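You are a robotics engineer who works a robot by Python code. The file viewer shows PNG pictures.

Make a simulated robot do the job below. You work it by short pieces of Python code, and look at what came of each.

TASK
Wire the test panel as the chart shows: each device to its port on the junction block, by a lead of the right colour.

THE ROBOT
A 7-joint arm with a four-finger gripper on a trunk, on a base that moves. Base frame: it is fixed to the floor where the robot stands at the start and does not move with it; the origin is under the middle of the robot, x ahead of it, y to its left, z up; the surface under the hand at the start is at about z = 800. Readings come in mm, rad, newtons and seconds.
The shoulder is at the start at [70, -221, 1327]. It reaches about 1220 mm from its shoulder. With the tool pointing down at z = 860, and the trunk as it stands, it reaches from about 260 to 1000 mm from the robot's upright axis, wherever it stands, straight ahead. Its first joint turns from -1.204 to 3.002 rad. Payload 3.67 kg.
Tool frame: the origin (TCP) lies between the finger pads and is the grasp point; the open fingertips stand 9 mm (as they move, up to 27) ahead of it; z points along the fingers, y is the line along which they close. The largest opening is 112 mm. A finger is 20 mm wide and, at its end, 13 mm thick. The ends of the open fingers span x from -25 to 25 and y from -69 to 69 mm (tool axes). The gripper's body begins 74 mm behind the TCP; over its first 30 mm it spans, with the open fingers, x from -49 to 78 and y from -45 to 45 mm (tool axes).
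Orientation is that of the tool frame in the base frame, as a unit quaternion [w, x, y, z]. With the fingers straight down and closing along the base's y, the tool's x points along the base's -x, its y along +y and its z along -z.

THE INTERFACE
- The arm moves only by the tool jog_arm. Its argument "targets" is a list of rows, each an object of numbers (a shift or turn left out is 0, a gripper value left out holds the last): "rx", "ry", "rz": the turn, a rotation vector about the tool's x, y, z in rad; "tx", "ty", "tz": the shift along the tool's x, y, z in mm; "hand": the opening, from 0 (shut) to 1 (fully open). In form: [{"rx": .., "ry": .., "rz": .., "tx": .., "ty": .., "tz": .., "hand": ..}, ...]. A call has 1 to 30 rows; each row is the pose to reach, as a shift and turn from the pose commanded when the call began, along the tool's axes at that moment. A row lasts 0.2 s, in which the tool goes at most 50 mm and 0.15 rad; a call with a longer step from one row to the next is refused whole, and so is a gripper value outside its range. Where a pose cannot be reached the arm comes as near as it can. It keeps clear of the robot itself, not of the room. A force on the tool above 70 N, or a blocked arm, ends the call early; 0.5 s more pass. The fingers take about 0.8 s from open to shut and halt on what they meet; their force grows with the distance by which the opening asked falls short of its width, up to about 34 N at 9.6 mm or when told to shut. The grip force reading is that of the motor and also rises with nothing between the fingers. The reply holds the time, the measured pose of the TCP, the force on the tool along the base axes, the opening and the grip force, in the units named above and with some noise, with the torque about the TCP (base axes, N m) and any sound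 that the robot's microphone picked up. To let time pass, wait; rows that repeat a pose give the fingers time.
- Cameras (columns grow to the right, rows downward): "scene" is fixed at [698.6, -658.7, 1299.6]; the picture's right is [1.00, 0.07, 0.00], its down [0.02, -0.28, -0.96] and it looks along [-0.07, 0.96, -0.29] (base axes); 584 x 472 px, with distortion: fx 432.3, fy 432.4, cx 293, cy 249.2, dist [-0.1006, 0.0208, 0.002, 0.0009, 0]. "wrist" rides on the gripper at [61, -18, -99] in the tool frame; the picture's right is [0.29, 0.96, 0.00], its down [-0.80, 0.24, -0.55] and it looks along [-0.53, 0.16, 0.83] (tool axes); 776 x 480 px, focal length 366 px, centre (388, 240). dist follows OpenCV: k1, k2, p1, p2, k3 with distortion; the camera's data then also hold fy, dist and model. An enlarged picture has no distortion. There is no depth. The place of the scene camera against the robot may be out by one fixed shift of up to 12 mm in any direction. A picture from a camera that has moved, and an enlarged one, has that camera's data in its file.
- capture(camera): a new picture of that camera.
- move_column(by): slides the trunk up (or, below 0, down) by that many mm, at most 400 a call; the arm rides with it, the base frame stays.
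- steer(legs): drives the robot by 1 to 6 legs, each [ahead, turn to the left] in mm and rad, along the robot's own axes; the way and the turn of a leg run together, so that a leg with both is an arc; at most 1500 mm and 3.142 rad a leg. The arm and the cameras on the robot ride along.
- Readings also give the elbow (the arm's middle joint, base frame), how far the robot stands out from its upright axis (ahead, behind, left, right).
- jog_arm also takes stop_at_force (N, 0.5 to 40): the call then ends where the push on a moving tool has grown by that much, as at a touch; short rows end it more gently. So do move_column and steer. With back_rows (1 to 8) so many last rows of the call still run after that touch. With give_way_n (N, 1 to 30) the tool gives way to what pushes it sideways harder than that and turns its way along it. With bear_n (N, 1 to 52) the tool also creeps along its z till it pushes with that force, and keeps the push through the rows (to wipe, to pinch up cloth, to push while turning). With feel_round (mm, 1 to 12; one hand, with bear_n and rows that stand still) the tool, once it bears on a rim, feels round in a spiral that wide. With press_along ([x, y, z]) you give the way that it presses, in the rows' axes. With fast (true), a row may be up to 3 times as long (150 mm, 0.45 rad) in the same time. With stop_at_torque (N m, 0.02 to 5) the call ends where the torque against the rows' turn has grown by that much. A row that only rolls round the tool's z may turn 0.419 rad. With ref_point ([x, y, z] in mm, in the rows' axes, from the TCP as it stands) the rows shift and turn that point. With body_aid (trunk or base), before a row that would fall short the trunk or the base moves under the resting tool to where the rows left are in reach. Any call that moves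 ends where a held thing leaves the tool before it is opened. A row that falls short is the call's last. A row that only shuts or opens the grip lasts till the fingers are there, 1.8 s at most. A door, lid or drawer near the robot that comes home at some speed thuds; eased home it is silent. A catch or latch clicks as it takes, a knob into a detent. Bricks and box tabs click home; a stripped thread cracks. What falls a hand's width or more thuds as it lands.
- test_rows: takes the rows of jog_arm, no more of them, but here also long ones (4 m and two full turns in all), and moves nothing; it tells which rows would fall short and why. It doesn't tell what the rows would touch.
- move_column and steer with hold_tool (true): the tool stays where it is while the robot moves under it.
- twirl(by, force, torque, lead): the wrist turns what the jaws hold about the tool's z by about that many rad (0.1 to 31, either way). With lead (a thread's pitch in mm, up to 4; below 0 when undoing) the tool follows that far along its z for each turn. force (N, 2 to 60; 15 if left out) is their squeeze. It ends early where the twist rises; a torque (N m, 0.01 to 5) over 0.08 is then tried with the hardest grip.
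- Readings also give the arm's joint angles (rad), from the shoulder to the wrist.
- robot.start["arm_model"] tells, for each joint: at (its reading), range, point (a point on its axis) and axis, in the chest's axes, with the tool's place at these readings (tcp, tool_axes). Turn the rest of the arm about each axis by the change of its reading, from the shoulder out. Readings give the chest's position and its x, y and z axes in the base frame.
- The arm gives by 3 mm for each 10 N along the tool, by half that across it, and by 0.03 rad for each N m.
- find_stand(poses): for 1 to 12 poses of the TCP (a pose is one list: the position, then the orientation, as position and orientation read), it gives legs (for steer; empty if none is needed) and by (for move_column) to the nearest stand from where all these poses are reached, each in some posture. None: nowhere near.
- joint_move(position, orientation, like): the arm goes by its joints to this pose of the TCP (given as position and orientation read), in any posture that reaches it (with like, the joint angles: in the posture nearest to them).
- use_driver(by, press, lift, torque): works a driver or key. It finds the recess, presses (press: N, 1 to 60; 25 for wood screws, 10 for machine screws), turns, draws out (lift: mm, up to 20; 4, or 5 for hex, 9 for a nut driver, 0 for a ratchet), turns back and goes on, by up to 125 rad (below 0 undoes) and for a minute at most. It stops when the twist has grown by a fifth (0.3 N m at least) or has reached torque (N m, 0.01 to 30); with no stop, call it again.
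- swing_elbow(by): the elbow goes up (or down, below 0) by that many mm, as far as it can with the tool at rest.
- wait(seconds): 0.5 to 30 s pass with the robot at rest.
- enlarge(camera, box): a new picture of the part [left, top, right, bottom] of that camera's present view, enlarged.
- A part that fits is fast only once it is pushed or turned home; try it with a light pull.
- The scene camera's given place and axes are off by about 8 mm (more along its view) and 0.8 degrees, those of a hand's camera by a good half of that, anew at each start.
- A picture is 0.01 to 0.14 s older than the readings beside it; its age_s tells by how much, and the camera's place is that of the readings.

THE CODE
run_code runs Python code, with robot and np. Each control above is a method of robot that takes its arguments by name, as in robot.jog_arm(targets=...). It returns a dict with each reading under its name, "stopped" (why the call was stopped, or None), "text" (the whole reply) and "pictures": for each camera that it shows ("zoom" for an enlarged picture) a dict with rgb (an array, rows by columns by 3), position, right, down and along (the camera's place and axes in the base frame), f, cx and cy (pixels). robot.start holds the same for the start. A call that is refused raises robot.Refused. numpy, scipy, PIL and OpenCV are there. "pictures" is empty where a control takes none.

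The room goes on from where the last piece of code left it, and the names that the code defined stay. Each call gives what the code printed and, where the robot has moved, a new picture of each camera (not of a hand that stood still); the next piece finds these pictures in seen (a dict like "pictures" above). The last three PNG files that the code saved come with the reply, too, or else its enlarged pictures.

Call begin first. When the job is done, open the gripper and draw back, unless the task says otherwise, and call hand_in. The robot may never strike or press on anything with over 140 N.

Request:
begin()

```text
The code runs in /workdir/runs/start0.
time: 0.0
position: [228.6, 376.6, 1290.3]
orientation: [0.0, 0.001, 1.0, 0.001]
ft_force: [0.1, 0.3, 0.7]
ft_torque: [-0.04, -0.02, -0.04]
finger_gap: 112.0
grasp_force: 0.0
joint angles: [2.18, -0.302, 1.691, 1.892, 2.105, 1.328, -0.977]
elbow: [464.5, -33.2, 1606.6]
trunk travel left (down, up): [-775.0, 65.0]
robot x, y, heading: [0.7, -1.9, 0.001]
stands out: [565.0, 280.0, 454.0, 305.0]
chest position: [1.4, -0.2, 1326.5]
chest axes: [[1.0, 0.0, -0.0001], [0.0, 1.0, 0.0], [0.0001, 0.0, 1.0]]
at 0 s; pictures: scene, wrist
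```

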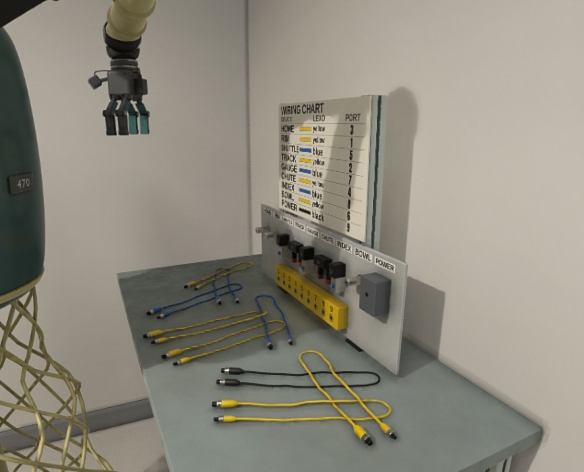

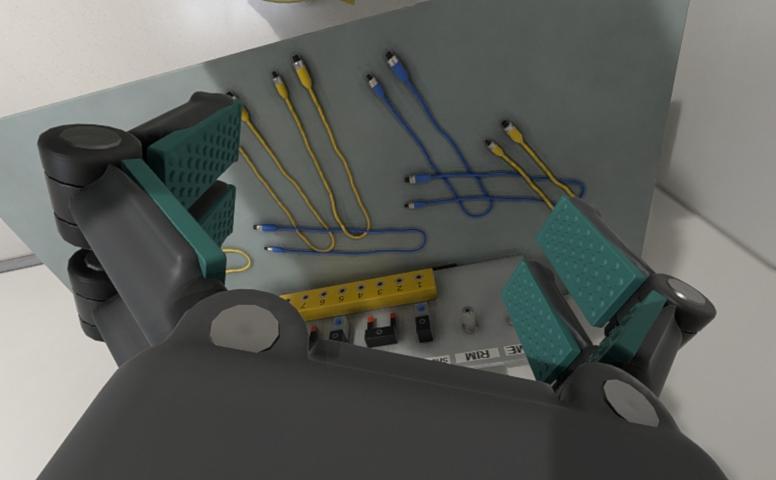

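```python
import time
print(robot.start.keys())
print(robot.start['arm_model'])
from PIL import Image
def save(rgb,name): Image.fromarray(np.asarray(rgb).astype(np.uint8)).save(name)
r=robot.enlarge(camera='scene',box=[265,85,405,255]); save(r['pictures']['zoom']['rgb'],'a.png')
print({k:v for k,v in r['pictures']['zoom'].items() if k!='rgb'}, r['pictures']['zoom']['rgb'].shape)
r=robot.enlarge(camera='scene',box=[245,195,415,380]); save(r['pictures']['zoom']['rgb'],'b.png')
r=robot.enlarge(camera='scene',box=[130,250,420,460]); save(r['pictures']['zoom']['rgb'],'c.png')
print(r['text'])
```

```text
dict_keys(['stopped', 'text', 'time', 'position', 'orientation', 'ft_force', 'ft_torque', 'finger_gap', 'grasp_force', 'joint angles', 'elbow', 'trunk travel left (down, up)', 'robot x, y, heading', 'stands out', 'chest position', 'chest axes', 'pictures', 'arm_model'])
{'at': [2.17939, -0.30212, 1.69105, 1.89159, 2.10539, 1.32889, -0.97721], 'range': [[-1.15192, 2.96706], [-0.40143, 2.56563], [-2.56563, 2.56563], [0.03491, 2.51327], [-2.86234, 2.86234], [-2.00713, 2.00713], [-3.00197, 3.00197]], 'point': [[69.8, -136.2, 0.1], [69.8, -221.5, 0.1], [192.0, -175.1, 85.2], [465.8, -32.2, 281.4], [406.1, 112.8, 262.8], [229.2, 375.8, 184.8], [229.2, 375.9, 129.8]], 'axis': [[0.0, -1.0, 0.0], [0.5718, 0.0, -0.8204], [0.7833, 0.2975, 0.5459], [-0.5384, -0.1146, 0.8349], [-0.542, 0.8057, -0.2389], [-0.8295, -0.5585, -0.0014], [0.0008, 0.0013, -1.0]], 'slides': [False, False, False, False, False, False, False], 'tcp': [229.3, 376.1, -36.7], 'tool_axes': [[-1.0, 0.0011, -0.0007], [0.0011, 1.0, 0.0013], [0.0008, 0.0013, -1.0]]}
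{'position': array([ 698.6, -658.7, 1299.6]), 'right': array([0.9976, 0.0688, 0.    ]), 'down': array([ 0.0196, -0.2844, -0.9585]), 'along': array([-0.066 ,  0.9562, -0.2851]), 'f': 1180.5, 'cx': 174.6, 'cy': 458.9, 'age_s': 0.09} (475, 584, 3)
1.95 times; it has an f, cx and cy of its own
at 0 s; pictures: a.png, b.png, c.png
```

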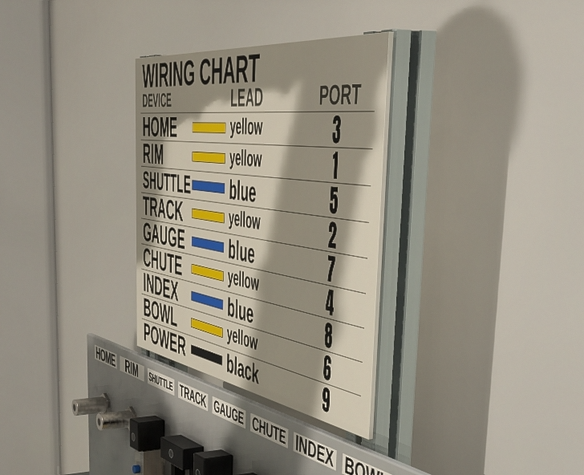

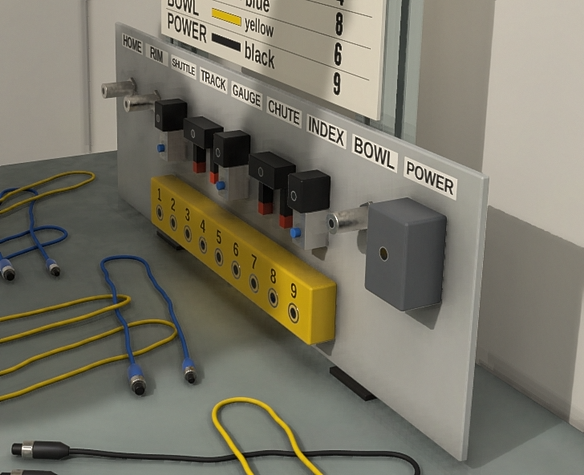

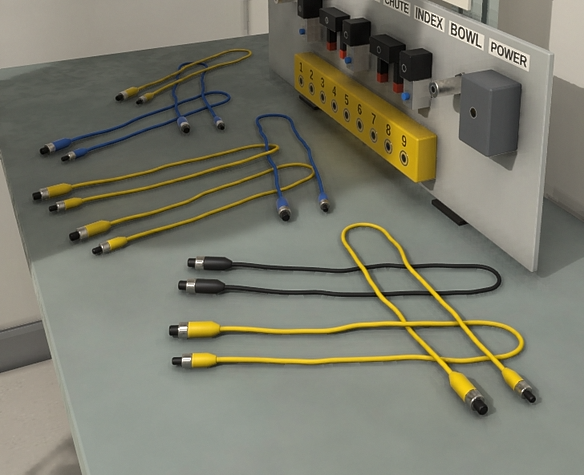

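```python
import cv2, json
from scipy.spatial.transform import Rotation as Rot
np.set_printoptions(precision=2,suppress=True,linewidth=160)
def Rq(q): return Rot.from_quat([q[1],q[2],q[3],q[0]]).as_matrix()
def qR(R):
    q=Rot.from_matrix(R).as_quat(); return [float(q[3]),float(q[0]),float(q[1]),float(q[2])]
def ray(pic,u,v):
    if 'dist' in pic and pic['dist'] is not None and np.any(np.array(pic['dist'])!=0):
        K=np.array([[pic['f'],0,pic['cx']],[0,pic.get('fy',pic['f']),pic['cy']],[0,0,1.]])
        x,y=cv2.undistortPoints(np.array([[[u,v]]],float),K,np.array(pic['dist'],float))[0,0]
    else:
        x=(u-pic['cx'])/pic['f']; y=(v-pic['cy'])/pic['f']
    d=np.array(pic['along'])+x*np.array(pic['right'])+y*np.array(pic['down'])
    return np.array(pic['position'],float), d/np.linalg.norm(d)
def onz(pic,u,v,z):
    o,d=ray(pic,u,v); return o+d*(z-o[2])/d[2]
def tri(rays):
    A=np.zeros((3,3));b=np.zeros(3)
    for o,d in rays:
        M=np.eye(3)-np.outer(d,d);A+=M;b+=M@o
    p=np.linalg.solve(A,b)
    return p,[float(np.linalg.norm((np.eye(3)-np.outer(d,d))@(p-o))) for o,d in rays]
P0=robot.start['pictures']
for k in P0: print(k,{a:b for a,b in P0[k].items() if a!='rgb'})
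S=P0['scene'];W=P0['wrist']
print('port1',tri([ray(S,280,277),ray(W,419,277)]))
print('RIM',tri([ray(S,264,236),ray(W,467,322)]))
print('y big',tri([ray(S,144,337),ray(W,296,57)]))
print('blue big',tri([ray(S,147,313),ray(W,390,54)]))
for n,(u,v) in dict(tl=(117,273),nl=(170,472),nr=(543,431),panelR=(398,376),blk=(221,370),y1=(212,405),y2=(370,444),yfar=(184,287),b1=(270,348),b2=(219,302)).items(): print(n,onz(S,u,v,800))
```

```text
scene {'position': array([ 698.6, -658.7, 1299.6]), 'right': array([1.  , 0.07, 0.  ]), 'down': array([ 0.02, -0.28, -0.96]), 'along': array([-0.07,  0.96, -0.29]), 'f': 432.3, 'cx': 293.0, 'cy': 249.2, 'fy': 432.4, 'dist': array([-0.1 ,  0.02,  0.  ,  0.  ,  0.  ]), 'model': 'radial', 'age_s': 0.09}
wrist {'position': array([ 168.4,  357.3, 1388.4]), 'right': array([-0.29,  0.96, -0.  ]), 'down': array([0.8 , 0.24, 0.56]), 'along': array([ 0.53,  0.16, -0.83]), 'f': 366.4, 'cx': 388.0, 'cy': 240.0, 'age_s': 0.099}
port1 (array([575.76, 540.63, 853.8 ]), [1.9125449002648947, 1.912544900264905])
RIM (array([531.91, 594.02, 975.19]), [11.502551996600618, 11.502551996600769])
y big (array([274.81, 249.  , 799.33]), [3.466744571115079, 3.4667445711151035])
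blue big (array([231.25, 378.09, 802.13]), [3.7733328930907812, 3.773332893090703])
tl [ -7.64 687.3  800.  ]
nl [ 479.04 -165.58  800.  ]
nr [1085.56  -41.84  800.  ]
panelR [861.   120.87 800.  ]
blk [493.15 119.02 800.  ]
y1 [502.99   0.95 800.  ]
y2 [784.18 -81.88 800.  ]
yfar [268.86 577.19 800.  ]
b1 [584.96 219.01 800.  ]
b2 [406.78 470.07 800.  ]
at 0 s; pictures: none, as the robot has not moved
```

```python
r=robot.steer(legs=[[0,0.52]])
print(r['text'])
```

```text
time: 2.0
position: [12.0, 440.2, 1290.2]
orientation: [0.0, -0.259, 0.966, 0.001]
ft_force: [0.3, 0.5, 0.4]
ft_torque: [0.03, 0.02, 0.02]
finger_gap: 112.0
grasp_force: 0.0
joint angles: [2.178, -0.302, 1.689, 1.892, 2.105, 1.328, -0.977]
elbow: [421.7, 207.7, 1608.8]
trunk travel left (down, up): [-775.0, 65.0]
robot x, y, heading: [-3.6, 0.9, 0.528]
stands out: [566.0, 280.0, 454.0, 306.0]
chest position: [1.7, -0.5, 1326.5]
chest axes: [[0.8652, 0.5015, -0.0003], [-0.5015, 0.8652, 0.0004], [0.0004, -0.0002, 1.0]]
at 2 s; pictures: scene, wrist
```

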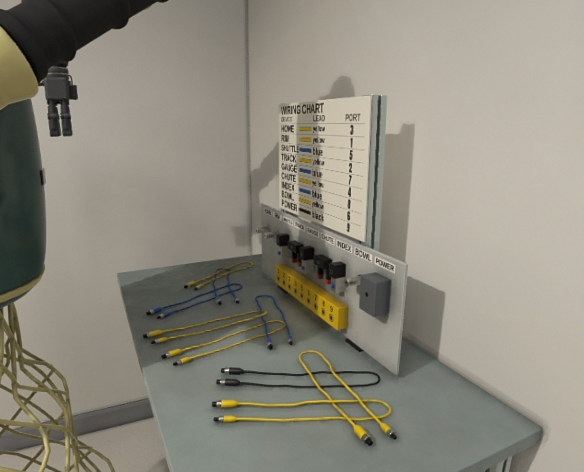

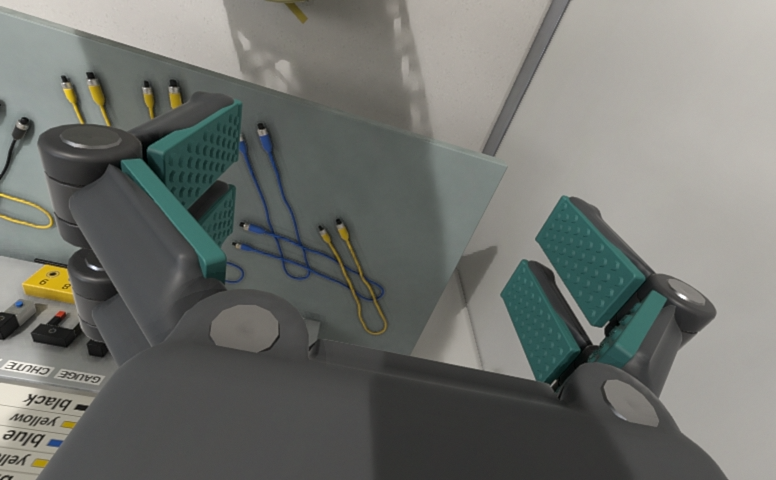

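```python
import pickle, os
PHI=0.5236
def Rz(a): return Rot.from_rotvec([0,0,a]).as_matrix()
def Ry(a): return Rot.from_rotvec([0,a,0]).as_matrix()
def Rx(a): return Rot.from_rotvec([a,0,0]).as_matrix()
TB=Rz(PHI)   # table frame -> base frame
class St: pass
st=St()
def upd(r):
    st.r=r; st.p=TB.T@np.array(r['position'],float); st.R=TB.T@Rq(r['orientation']); st.F=TB.T@np.array(r['ft_force'],float); st.M=TB.T@np.array(r['ft_torque'],float)
    st.gap=r['finger_gap']; st.q=np.array(r['joint angles']); return r
upd(r)
def Tpic(pic):
    q=dict(pic)
    for k in ['position','right','down','along']: q[k]=TB.T@np.array(pic[k],float)
    return q
def RA(th=0,yaw=0):  # camera on the forward side, fingers tilted forward by th (deg), heading yaw (deg)
    return Rz(np.radians(yaw))@Ry(-np.radians(th))@np.diag([1.,-1,-1])
def RB(th=0,yaw=0):
    return Rz(np.radians(yaw))@Ry(-np.radians(th))@np.diag([-1.,1,-1])
def mkrows(p0,R0,way,step=40,astep=0.13):
    rows=[];pc,Rc=p0,R0
    for p,R in way:
        p=np.array(p,float); R=Rc if R is None else R
        rv=Rot.from_matrix(Rc.T@R).as_rotvec()
        n=max(1,int(np.ceil(max(np.linalg.norm(p-pc)/step,np.linalg.norm(rv)/astep))))
        for i in range(1,n+1):
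            rows.append((pc+(p-pc)*i/n,Rc@Rot.from_rotvec(rv*i/n).as_matrix()))
        pc,Rc=p,R
    return rows
def rel(p0,R0,p,R):
    t=R0.T@(p-p0); w=Rot.from_matrix(R0.T@R).as_rotvec()
    return dict(tx=float(t[0]),ty=float(t[1]),tz=float(t[2]),rx=float(w[0]),ry=float(w[1]),rz=float(w[2]))
def test(way,p0=None,R0=None):
    rows=mkrows(st.p,st.R,way,step=1e4,astep=1.5)
    return robot.test_rows(targets=[rel(st.p,st.R,p,R) for p,R in rows])
def path(way,step=40,astep=0.13,hand=None,hold=0,**kw):
    rows=mkrows(st.p,st.R,way,step,astep); rows+= [rows[-1]]*hold
    while rows:
        n=len(rows); k=n if n<=30 else min(30,(n+1)//2 if n<=50 else 25)
        ch,rows=rows[:k],rows[k:]
        tg=[rel(st.p,st.R,p,R) for p,R in ch]
        if hand is not None:
            for t in tg: t['hand']=hand
        r=upd(robot.jog_arm(targets=tg,**kw))
        if r['stopped']:
            print('STOPPED',r['stopped']); return r
        e=np.linalg.norm(st.p-ch[-1][0])
        if e>8:
            print('SHORT',e,r['text']); return r
    return r
def go(p,R=None,**kw): return path([(p,R)],**kw)
def show(): 
    print('p',st.p,'z',st.R[:,2].round(3),'x',st.R[:,0].round(3),'F',st.F,'gap',st.gap,'gf',st.r['grasp_force'],'q',st.q,'t',st.r['time'])
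def cap(cam='wrist'):
    r=robot.capture(camera=cam); return Tpic(r['pictures'][cam])
def zoom(cam,box,name=None):
    r=robot.enlarge(camera=cam,box=[int(round(b)) for b in box]); pic=Tpic(r['pictures']['zoom'])
    if name: save(pic['rgb'],name)
    return pic
def proj(pic,P):
    d=np.array(P,float)-pic['position']; z=d@pic['along']; x=d@pic['right']/z; y=d@pic['down']/z
    if 'dist' in pic and pic['dist'] is not None:
        k1,k2,p1,p2,k3=pic['dist']; r2=x*x+y*y; s=1+k1*r2+k2*r2*r2+k3*r2**3
        x,y=x*s+2*p1*x*y+p2*(r2+2*x*x), y*s+p1*(r2+2*y*y)+2*p2*x*y
    return np.array([pic['cx']+pic['f']*x,pic['cy']+pic.get('fy',pic['f'])*y])
print(repr(r['position']),repr(r['orientation']),repr(r['joint angles']),repr(seen['wrist']['right'].tolist()))
show()
t=test([([450,0,1150],RB())]); print(t.keys(), t['text'])
print(test([([450,0,1150],RB()),([450,0,1150],RB(0,-90)),([450,0,1150],RB(0,-179))])['text'])
print(test([([450,0,1150],RB()),([450,0,1150],RB(0,90)),([450,0,1150],RB(0,179))])['text'])
```

```text
[12.0, 440.2, 1290.2] [0.0, -0.259, 0.966, 0.001] [2.178, -0.302, 1.689, 1.892, 2.105, 1.328, -0.977] [-0.7282, 0.6854, 0.0008]
p [ 230.49  375.22 1290.2 ] z [ 0.  0. -1.] x [-1. -0. -0.] F [0.51 0.28 0.4 ] gap 112.0 gf 0.0 q [ 2.18 -0.3   1.69  1.89  2.1   1.33 -0.98] t 2.0
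dict_keys(['stopped', 'text', 'every row is in reach', 'pictures']) every row is in reach
every row is in reach
would fall short: row 4, 5 (row 4: joint 7 at its end (1 is at the shoulder); short by 1.0 mm and 0.663 rad; another posture of the arm reaches the last pose; with body_aid the robot looks for a place from which the rows are in reach)
at 2 s; pictures: scene, wrist
```

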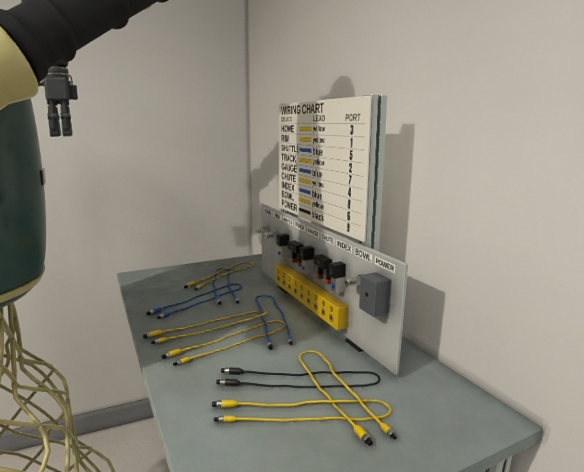

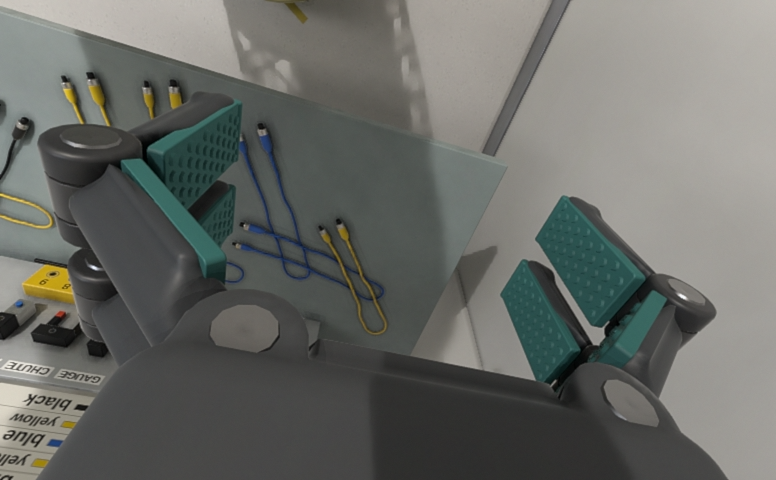

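```python
path([([450,0,1150],RB())]); show()
V1=cap(); save(V1['rgb'],'a.png')
print(test([([450,0,1150],RB(0,-90)),([450,0,1150],RA(0,0)),([520,0,1000],RA(60,0))])['text'])
path([([450,0,1150],RB(0,-90)),([450,0,1150],RA(0,0))]); show()
V2=cap(); save(V2['rgb'],'b.png')
```

```text
p [ 449.48    2.72 1150.7 ] z [ 0.  0. -1.] x [-1. -0. -0.] F [0.45 0.78 0.3 ] gap 112.0 gf 0.1 q [ 1.98  0.55  1.29  2.38  1.77  1.28 -1.39] t 4.9
would fall short: row 4, 5 (row 4: joint 7 at its end (1 is at the shoulder); short by 0.0 mm and 1.466 rad; another posture of the arm reaches the last pose; with body_aid the robot looks for a place from which the rows are in reach)
p [ 448.56   -1.48 1149.5 ] z [-0. -0. -1.] x [ 1. -0. -0.] F [-0.27 -0.07 -0.7 ] gap 112.0 gf 0.1 q [2.22 0.46 1.05 2.38 1.87 1.04 1.7 ] t 10.6
at 11 s; pictures: scene, wrist, a.png, b.png
```

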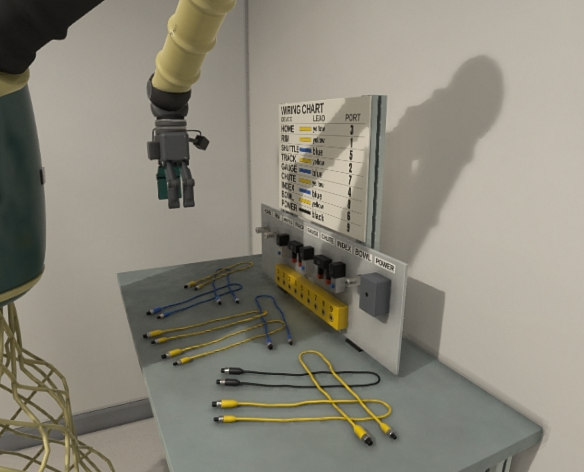

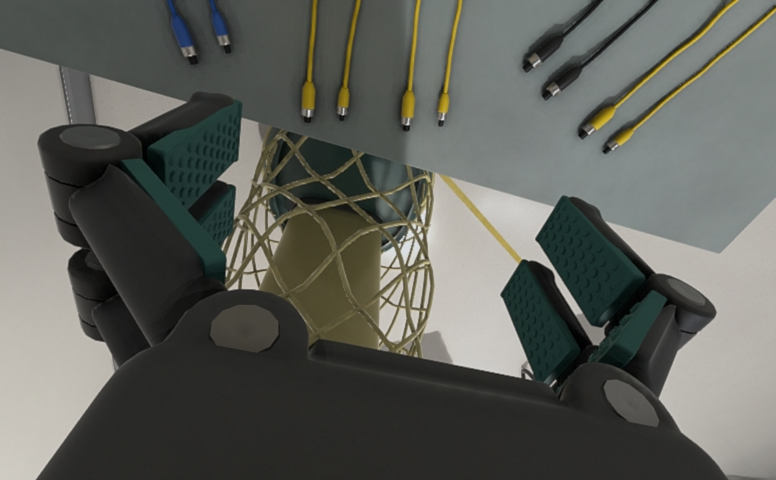

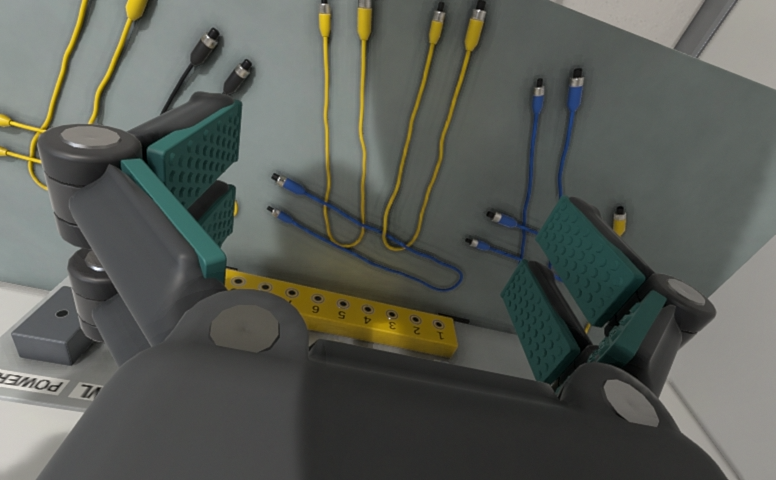

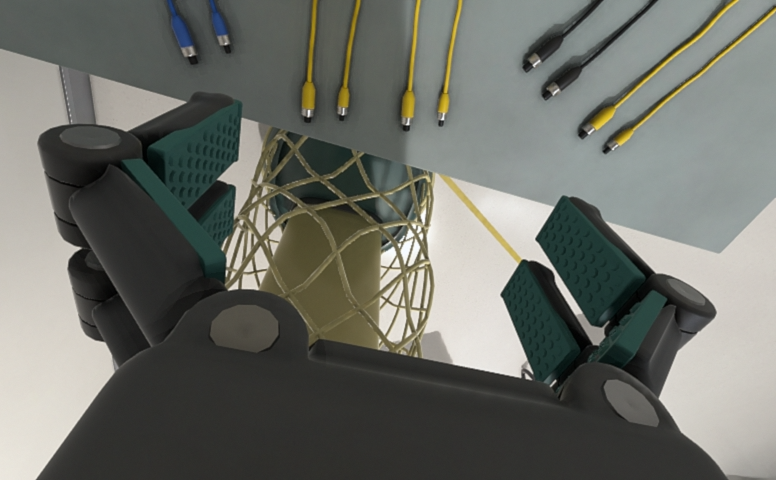

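```python
AM=robot.start['arm_model']
AT=np.array(AM['at']);APT=np.array(AM['point']);AAX=np.array(AM['axis']);AAX/=np.linalg.norm(AAX,axis=1)[:,None];ARG=np.array(AM['range'])
def fk(q,r=None):
    r=r or st.r
    R=np.eye(3);t=np.zeros(3);pts=[]
    for i in range(7):
        pts.append(R@APT[i]+t)
        Ri=Rot.from_rotvec(AAX[i]*(q[i]-AT[i])).as_matrix(); ti=APT[i]-Ri@APT[i]
        t=R@ti+t;R=R@Ri
    p=R@np.array(AM['tcp'])+t; Rt=R@np.array(AM['tool_axes']).T
    C=TB.T@np.array(r['chest axes']).T; c=TB.T@np.array(r['chest position'])
    return C@p+c,C@Rt,np.array([C@x+c for x in pts])
p,R,pts=fk(st.q); print(p,st.p,R,pts,TB.T@np.array(st.r['elbow']))
for way in ([([600,0,1050],RA(0)),([600,0,1050],RA(45))],[([600,0,1050],RA(0)),([650,0,1000],RA(70))],[([600,0,1100],RA(30)),([600,0,1000],RA(90))],[([600,0,1050],RB(0,-90)),([600,0,1050],RB(30))]):
    print(test(way)['text'])
```

```text
[ 449.37   -1.46 1149.87] [ 448.56   -1.48 1149.5 ] [[ 1.   -0.01 -0.  ]
 [-0.01 -1.   -0.  ]
 [-0.    0.   -1.  ]] [[  70.27 -136.28 1328.99]
 [  70.32 -221.59 1328.98]
 [ 181.94 -290.24 1413.59]
 [ 464.45 -422.   1605.23]
 [ 482.84 -280.91 1536.72]
 [ 449.7    -1.41 1371.37]
 [ 449.59   -1.39 1316.37]] [ 464.89 -424.98 1606.  ]
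every row is in reach
every row is in reach
every row is in reach
would fall short: row 4 (row 4: joint 3, 6, 7 at its end (1 is at the shoulder); short by 1.0 mm and 0.995 rad; another posture of the arm reaches the last pose; with body_aid the robot looks for a place from which the rows are in reach)
at 11 s; pictures: scene, wrist
```

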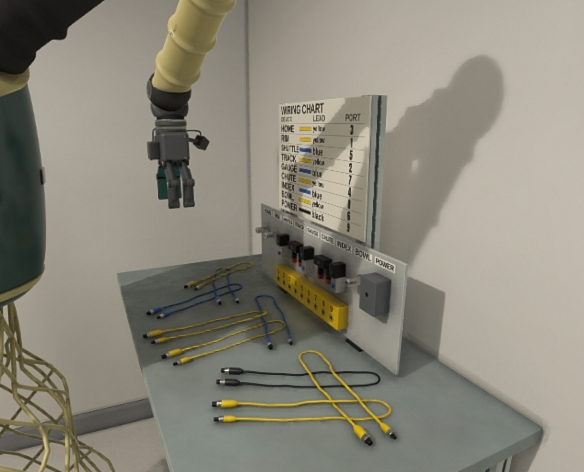

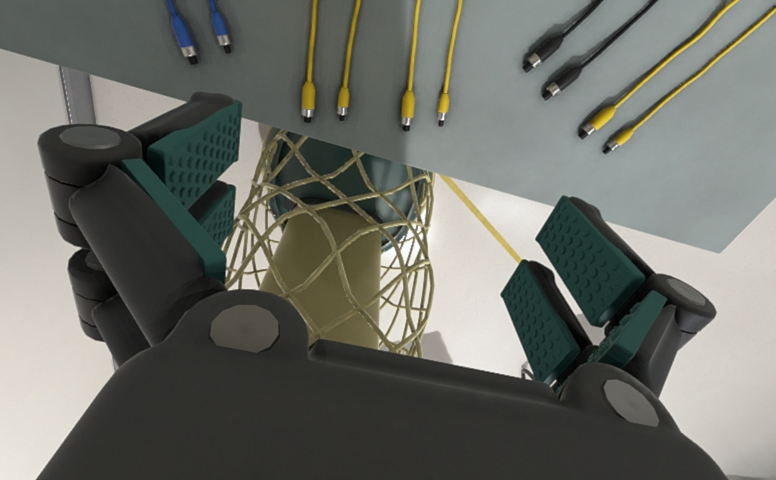

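```python
way=[([600,0,1050],RA(0)),([620,0,950],RA(80))]
print(test(way)['text'])
path(way); show()
V3=cap()
```

```text
every row is in reach
p [622.75   0.84 949.7 ] z [ 0.98  0.01 -0.17] x [ 0.17 -0.    0.98] F [-0.3   0.29 -0.4 ] gap 112.0 gf 0.1 q [1.7  0.05 0.55 2.19 0.12 1.89 2.63] t 14.3
at 14 s; pictures: scene, wrist
```

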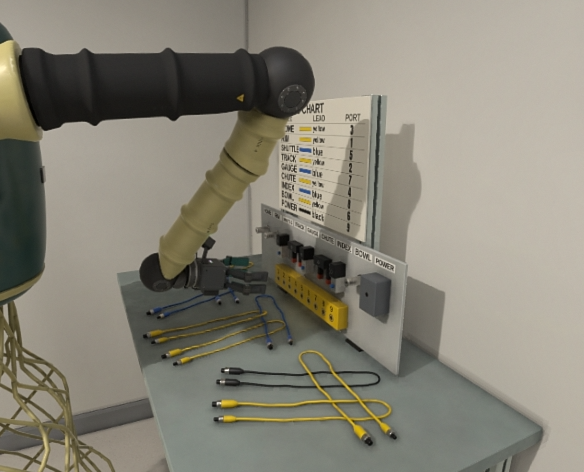

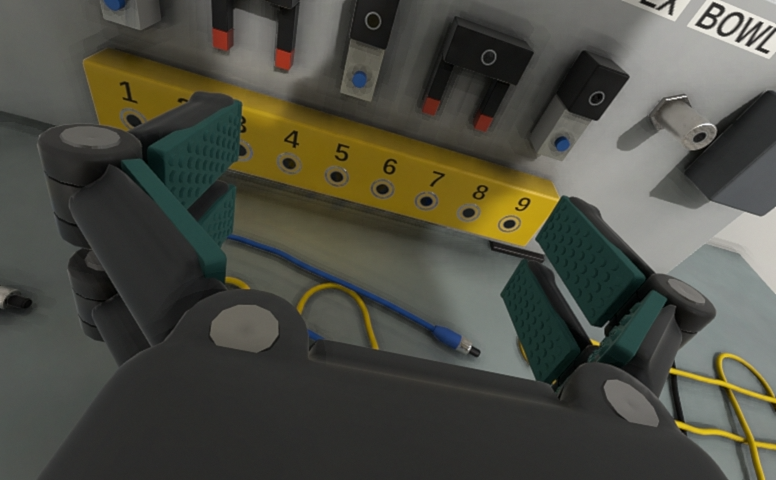

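```python
z1=zoom('wrist',[270,130,410,210],'a.png')
z2=zoom('wrist',[440,20,640,140],'b.png')
z3=zoom('wrist',[630,80,760,160],'c.png')
print(z1['rgb'].shape)
```

```text
(480, 776, 3)
at 14 s; pictures: a.png, b.png, c.png
```

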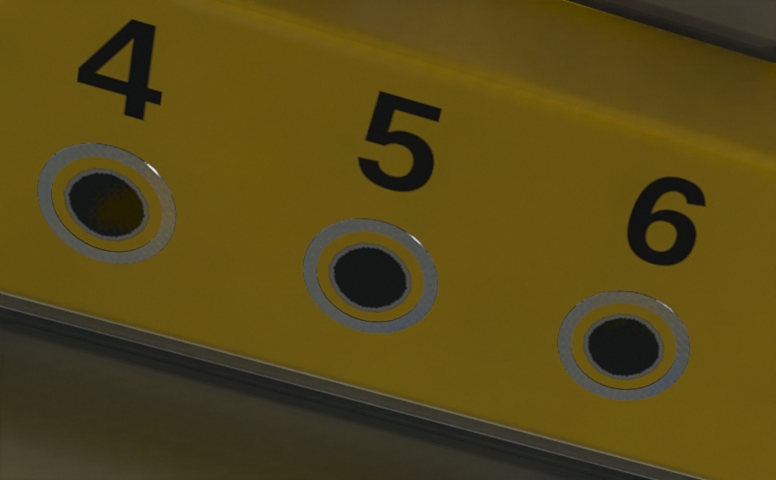

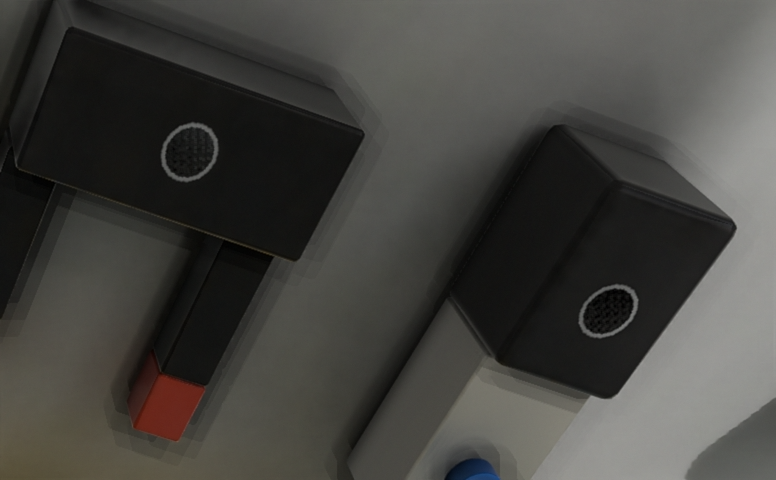

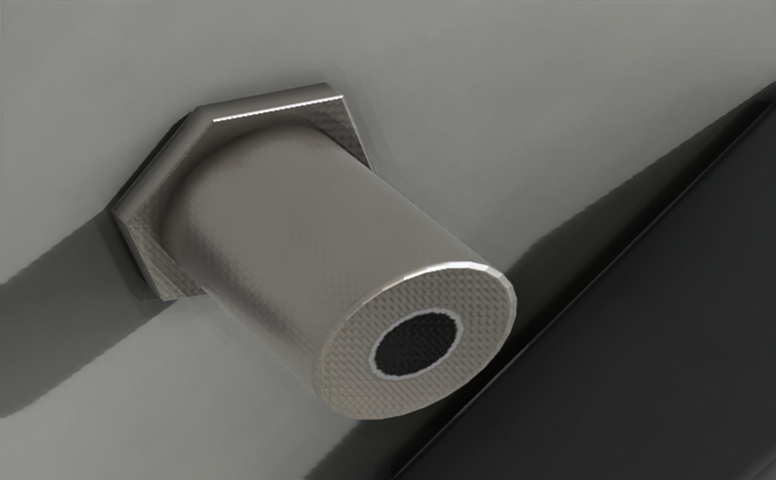

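```python
ps=[];rs=[];cp=[]
for i in range(8):
    r=robot.capture(camera='wrist')
    if i==0: print(r.keys(), r['text'])
    pic=Tpic(r['pictures']['wrist']); cp.append(np.r_[pic['position'],pic['along']*1000])
print(np.array(cp))
for i in range(8):
    upd(robot.wait(seconds=0.5)); ps.append(np.r_[st.p,Rot.from_matrix(RA(80).T@st.R).as_rotvec()*1000,st.F,st.q*1000])
ps=np.array(ps);print(ps.mean(0),ps.std(0),sep='\n')
print(st.r['text'])
```

```text
dict_keys(['stopped', 'text', 'taken', 'pictures']) taken
[[ 535.14   18.28 1027.8   729.22 -154.16 -666.7 ]
 [ 535.14   18.28 1027.8   729.22 -154.16 -666.7 ]
 [ 535.14   18.28 1027.8   729.22 -154.16 -666.7 ]
 [ 535.14   18.28 1027.8   729.22 -154.16 -666.7 ]
 [ 535.14   18.28 1027.8   729.22 -154.16 -666.7 ]
 [ 535.14   18.28 1027.8   729.22 -154.16 -666.7 ]
 [ 535.14   18.28 1027.8   729.22 -154.16 -666.7 ]
 [ 535.14   18.28 1027.8   729.22 -154.16 -666.7 ]]
[ 621.67    0.44  949.41    5.22   -1.69    1.31    0.04   -0.04    0.   1702.     55.75  552.   2187.    115.   1892.   2635.  ]
[0.05 0.06 0.03 1.56 0.71 0.05 0.6  0.35 0.57 0.   0.66 0.   0.   0.   0.   0.  ]
time: 18.4
position: [538.2, 311.2, 949.4]
orientation: [-0.169, 0.74, 0.2, 0.619]
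ft_force: [-0.6, -0.1, -0.7]
mean force: [-0.01, 0.19, -0.44]
ft_torque: [-0.01, -0.02, 0.02]
finger_gap: 112.0
grasp_force: 0.0
joint angles: [1.702, 0.056, 0.552, 2.187, 0.115, 1.892, 2.635]
elbow: [626.8, 94.7, 1366.7]
trunk travel left (down, up): [-775.0, 65.0]
robot x, y, heading: [-3.6, 0.9, 0.526]
stands out: [670.0, 280.0, 300.0, 320.0]
chest position: [1.4, -0.3, 1329.0]
chest axes: [[0.8658, 0.5004, -0.0002], [-0.5004, 0.8658, 0.0002], [0.0003, -0.0001, 1.0]]
at 18 s; pictures: scene, wrist
```

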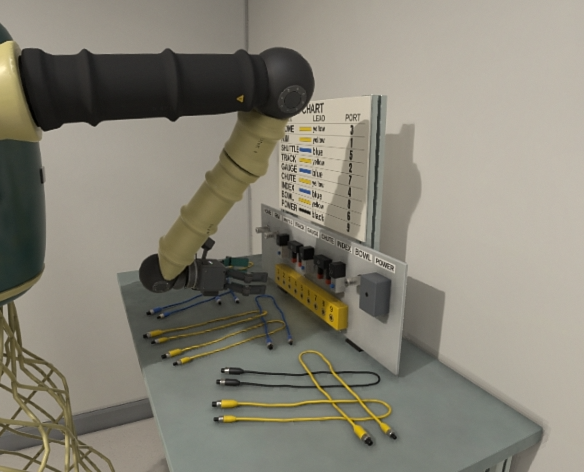

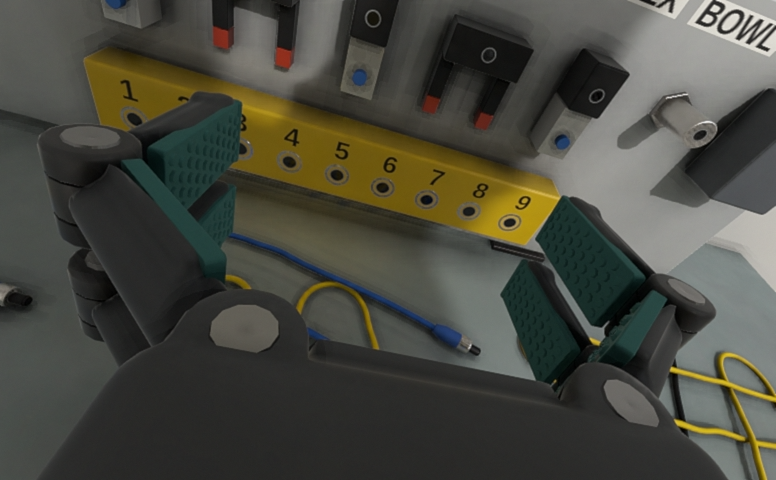

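```python
def settle(t=0.6): return upd(robot.wait(seconds=t))
def view(name=None):
    settle(); v=cap(); v['tp']=st.p.copy(); v['tR']=st.R.copy()
    if name: save(v['rgb'],name)
    return v
VS=[view()]
way=[([620,190,1010],RA(80))]
print(test(way)['text']); path(way); show(); VS.append(view('a.png'))
way=[([620,0,1020],RA(80))]
path(way); show(); VS.append(view('b.png'))
way=[([620,-150,1010],RA(75))]
print(test(way)['text']); path(way); show(); VS.append(view('c.png'))
```

```text
every row is in reach
p [ 619.29  191.05 1008.5 ] z [ 0.98 -0.   -0.17] x [ 0.17 -0.    0.98] F [-0.19 -0.12  0.3 ] gap 112.0 gf 0.0 q [ 1.71 -0.15  0.84  2.01  0.35  1.89  2.45] t 20.4
p [ 620.27   -0.27 1022.4 ] z [ 0.98  0.   -0.17] x [ 0.17 -0.    0.98] F [-0.59  0.57  0.  ] gap 112.0 gf 0.1 q [1.83 0.1  0.62 2.29 0.17 1.88 2.59] t 22.5
every row is in reach
p [ 621.64 -151.29 1011.2 ] z [ 0.96  0.   -0.26] x [ 0.26 -0.    0.96] F [ 0.04 -0.14 -0.1 ] gap 112.0 gf 0.0 q [ 1.91  0.37  0.4   2.4  -0.06  1.71  2.59] t 24.4
at 25 s; pictures: scene, wrist, a.png, b.png, c.png
```

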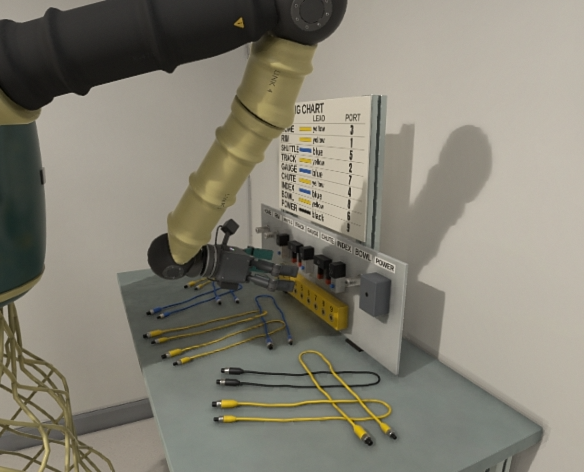

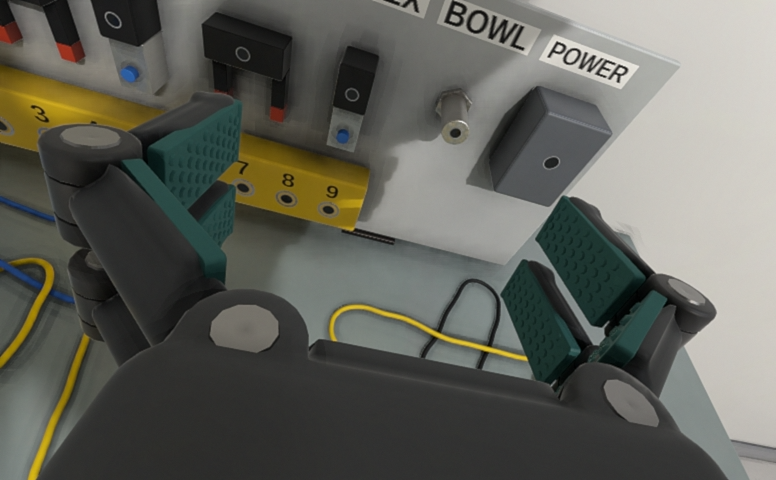

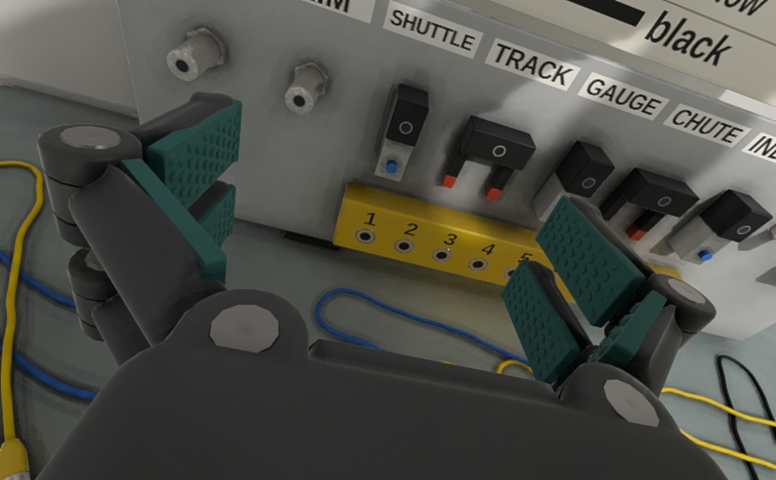

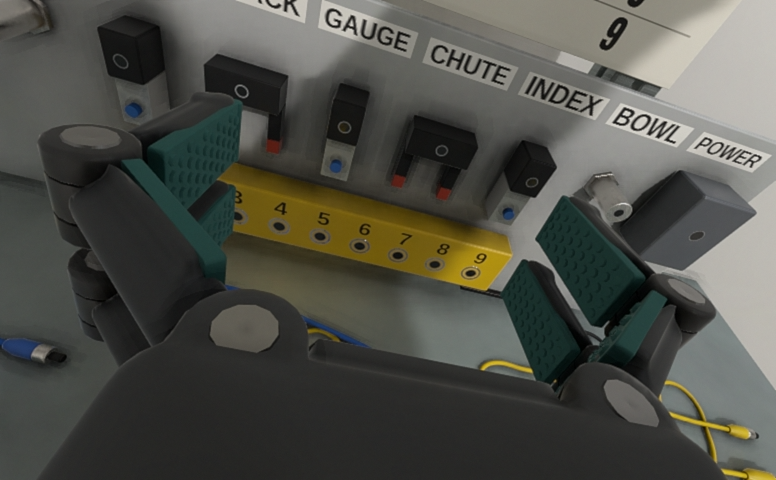

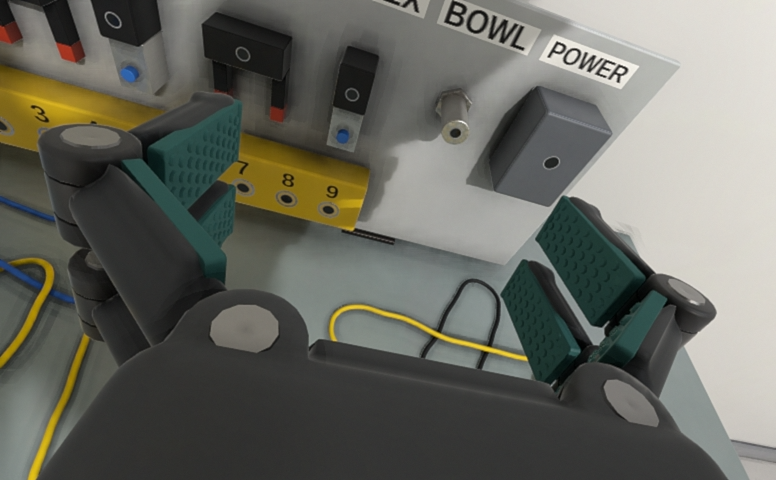

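```python
obs={
 'p1':{0:(134,119),1:(366,236)},'p2':{1:(404,246),3:(3,126)},'p3':{1:(442,255),2:(237,217)},'p4':{0:(290,162),1:(478,265),2:(279,227)},
 'p5':{0:(337,175),2:(320,237)},'p6':{0:(383,187),2:(359,246)},'p7':{0:(427,200),2:(398,256),3:(243,188)},'p8':{0:(469,211),2:(435,264),3:(287,199)},'p9':{0:(510,222),2:(471,273),3:(328,210)},
 'SHUTTLE':{1:(405,128),2:(121,61)},'TRACK':{1:(499,151),2:(241,91)},'GAUGE':{0:(373,18),1:(589,183),2:(345,127),3:(112,19)},'CHUTE':{0:(489,55),1:(663,202),2:(442,151),3:(243,54)},
 'INDEX':{0:(597,96),1:(744,230),2:(534,181),3:(352,95)},'BOWL':{0:(702,135),2:(622,211),3:(455,132)},'POWER':{2:(697,236),3:(551,162)},
 'panelTR':{2:(769,152),3:(677,66)},'blockTL':{0:(83,62),1:(349,189)},'blockBR':{0:(527,244),2:(488,290),3:(352,229)}}
PT={}
for k,o in obs.items():
    p,e=tri([ray(VS[i],*uv) for i,uv in o.items()]); PT[k]=p; print(k,p,np.round(e,1))
```

```text
p1 [781.08 175.88 855.85] [0.2 0.2]
p2 [780.91 138.58 854.79] [0.3 0.3]
p3 [783.27  99.45 853.65] [0. 0.]
p4 [782.44  61.53 854.35] [0.7 0.9 0.3]
p5 [780.94  23.38 856.15] [0.2 0.2]
p6 [780.62 -14.24 857.04] [0.2 0.2]
p7 [774.54 -50.99 861.16] [0.6 0.9 0.4]
p8 [776.09 -88.29 860.55] [0.6 1.2 0.7]
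p9 [ 774.57 -124.91  861.75] [0.6 1.3 0.8]
SHUTTLE [781.77 174.94 968.91] [1. 1.]
TRACK [788.33  99.4  969.79] [0.7 0.7]
GAUGE [776.19  24.76 971.79] [0.8 1.4 1.9 1.7]
CHUTE [784.56 -49.71 971.24] [1.  1.9 1.9 1.5]
INDEX [ 775.85 -124.06  972.17] [0.6 1.6 2.8 1.6]
BOWL [ 763.6  -195.95  975.03] [1.7 2.4 0.9]
POWER [ 761.94 -267.4   975.49] [0.2 0.2]
panelTR [ 868.85 -373.68 1029.29] [3.3 3.3]
blockTL [786.85 203.01 891.85] [5.3 5.3]
blockBR [ 773.41 -150.51  845.57] [1.1 1.4 0.4]
at 25 s; pictures: none, as the robot has not moved
```

```python
from scipy.ndimage import map_coordinates, gaussian_filter
from scipy.optimize import least_squares
def rectify(pic,C,eu,ev,half=(15,15),res=0.1):
    nu=int(round(2*half[0]/res))+1; nv=int(round(2*half[1]/res))+1
    U,V=np.meshgrid((np.arange(nu)-(nu-1)/2)*res,(np.arange(nv)-(nv-1)/2)*res)
    P=np.array(C,float)+U[...,None]*np.array(eu,float)+V[...,None]*np.array(ev,float)-pic['position']
    z=P@pic['along']; mx=pic['cx']+pic['f']*(P@pic['right'])/z+PIXOFF; my=pic['cy']+pic['f']*(P@pic['down'])/z+PIXOFF
    return cv2.remap(np.ascontiguousarray(pic['rgb']).astype(np.uint8),mx.astype(np.float32),my.astype(np.float32),cv2.INTER_LINEAR)
PIXOFF=0.0
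def zoomat(v,P,mag=5,cam='wrist',name=None):
    u,w=proj(v,P); H,Wd=v['rgb'].shape[:2]; hw=Wd/mag/2; hh=H/mag/2
    u=np.clip(u,hw,Wd-hw); w=np.clip(w,hh,H-hh)
    return zoom(cam,[u-hw,w-hh,u+hw,w+hh],name)
EU=np.array([0,-1.,0]);EV=np.array([0,0,-1.])
tiles=[]
for k in ['p7','p8','p9','CHUTE','INDEX','BOWL','POWER','GAUGE']:
    z=zoomat(VS[3],PT[k]); tiles.append(rectify(z,PT[k],EU,EV))
    print(k,z['f'],z['cx'],z['cy'],z['along'],z['position'])
save(np.vstack([np.hstack(tiles[:4]),np.hstack(tiles[4:])]),'a.png')
print(VS[3]['f'],VS[3]['along'],VS[3]['position'])
```

```text
p7 1832.1 1110.5 500.0 [ 0.67 -0.16 -0.73] [ 541.19 -129.44 1095.8 ]
p8 1832.1 890.5 450.0 [ 0.67 -0.16 -0.73] [ 541.19 -129.44 1095.8 ]
p9 1832.1 685.5 395.0 [ 0.67 -0.16 -0.73] [ 541.19 -129.44 1095.8 ]
CHUTE 1832.1 1100.5 1165.0 [ 0.67 -0.16 -0.73] [ 541.19 -129.44 1095.8 ]
INDEX 1832.1 555.5 970.0 [ 0.67 -0.16 -0.73] [ 541.19 -129.44 1095.8 ]
BOWL 1832.1 45.5 780.0 [ 0.67 -0.16 -0.73] [ 541.19 -129.44 1095.8 ]
POWER 1822.7 -422.8 628.0 [ 0.67 -0.16 -0.73] [ 541.19 -129.44 1095.8 ]
GAUGE 1832.1 1750.5 1200.0 [ 0.67 -0.16 -0.73] [ 541.19 -129.44 1095.8 ]
366.4 [ 0.67 -0.16 -0.73] [ 541.19 -129.44 1095.8 ]
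at 25 s; pictures: a.png
```

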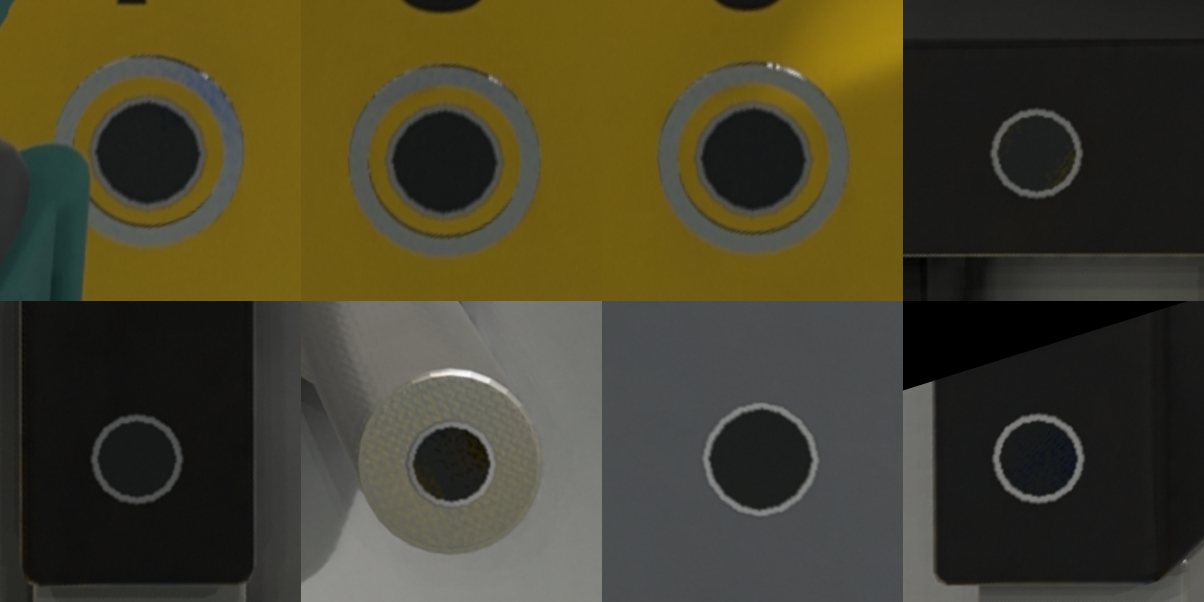

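```python
PIXOFF=-0.5
def findring(img,r0,res=0.1):
    g=gaussian_filter(img.astype(float).mean(2),1.0)
    n=int(r0/res+12); yy,xx=np.mgrid[-n:n+1,-n:n+1]; rr=np.hypot(xx,yy)*res
    a=((rr>r0)&(rr<r0+0.6)).astype(np.float32); b=((rr>r0-1.0)&(rr<r0-0.2)).astype(np.float32)
    K=a/a.sum()-b/b.sum()
    sc=cv2.filter2D(np.log(g+10).astype(np.float32),-1,K,borderType=cv2.BORDER_REPLICATE)
    sc[:n]=sc[-n:]=-9; sc[:,:n]=-9; sc[:,-n:]=-9
    cy,cx=np.unravel_index(np.argmax(sc),sc.shape); s=sc.max()
    ang=np.linspace(0,2*np.pi,120,endpoint=False); c=np.array([cx,cy],float)
    for it in range(2):
        rs=np.arange(r0-0.8,r0+0.8,0.02)/res
        prof=map_coordinates(g,[c[1]+np.outer(np.sin(ang),rs),c[0]+np.outer(np.cos(ang),rs)],order=3,mode='nearest')
        d=np.gradient(prof,axis=1); i=d.argmax(1); r=rs[i]
        pts=c+np.c_[np.cos(ang),np.sin(ang)]*r[:,None]
        f=least_squares(lambda x:np.hypot(*(pts-x[:2]).T)-x[2],np.r_[c,r0/res],loss='soft_l1',f_scale=0.7); c=f.x[:2]
    rms=np.sqrt(np.mean(f.fun**2))*res
    return (c-(np.array(img.shape[1::-1])-1)/2)*res,f.x[2]*res,rms,s
def R0of(k): return 5.15 if (k[0]=='p' or k=='POWER') else 3.85
PT['RIM']=onX=None
def onx(pic,u,v,X):
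    o,d=ray(pic,u,v); return o+d*(X-o[0])/d[0]
PT['RIM']=onx(VS[1],300,99,770); PT['HOME']=onx(VS[1],182,65,771)
NAMES=['HOME','RIM','SHUTTLE','TRACK','GAUGE','CHUTE','INDEX','BOWL','POWER']+['p%d'%i for i in range(1,10)]
print(PT['RIM'],PT['HOME'])
CAL=[]
def sight(v,names=NAMES,verbose=False):
    out={}
    for k in names:
        u,w=proj(v,PT[k])
        if not(12<u<764 and 12<w<345) or (PT[k]-v['position'])@v['along']<30: continue
        z=zoomat(v,PT[k],mag=4); im=rectify(z,PT[k],EU,EV)
        c,r,rms,s=findring(im,R0of(k))
        ok=rms<0.13 and abs(r-R0of(k))<0.35 and s>0.3
        if verbose: print(k,c,round(r,2),round(rms,3),round(s,2),ok)
        if ok:
            P=PT[k]+c[0]*EU+c[1]*EV; d=P-z['position']
            out[k]=np.array([d@z['right'],d@z['down']])/(d@z['along'])
    return out
def calview(verbose=False):
    v=view(); o=sight(v,verbose=verbose); CAL.append(dict(v={k:x for k,x in v.items() if k!='rgb'},o=o)); print(len(o),list(o)); return v
t0=time.time(); calview(True); print(time.time()-t0)
```

```text
[770.   249.2  971.47] [771.   324.72 969.92]
GAUGE [2.04 0.76] 3.76 0.046 1.16 True
CHUTE [1.31 0.46] 3.78 0.045 0.83 True
INDEX [1.08 0.98] 3.77 0.047 0.83 True
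BOWL [1.74 1.52] 3.68 0.045 1.07 True
POWER [1.8  1.11] 4.92 0.062 0.9 True
p3 [ 0.32 -5.59] 5.18 0.454 0.1 False
p4 [4.14 9.39] 4.95 0.447 0.15 False
p5 [-3.6  -2.96] 5.15 0.428 0.32 False
p6 [-7.18  8.85] 5.03 0.492 0.1 False
p7 [ 2.55 -0.52] 4.95 0.071 0.78 True
p8 [1.83 0.38] 4.98 0.07 0.81 True
p9 [2.3  0.13] 4.94 0.069 0.8 True
8 ['GAUGE', 'CHUTE', 'INDEX', 'BOWL', 'POWER', 'p7', 'p8', 'p9']
16.277601957321167
at 26 s; pictures: scene, wrist, 079_zoom.png, 080_zoom.png, 081_zoom.png
```

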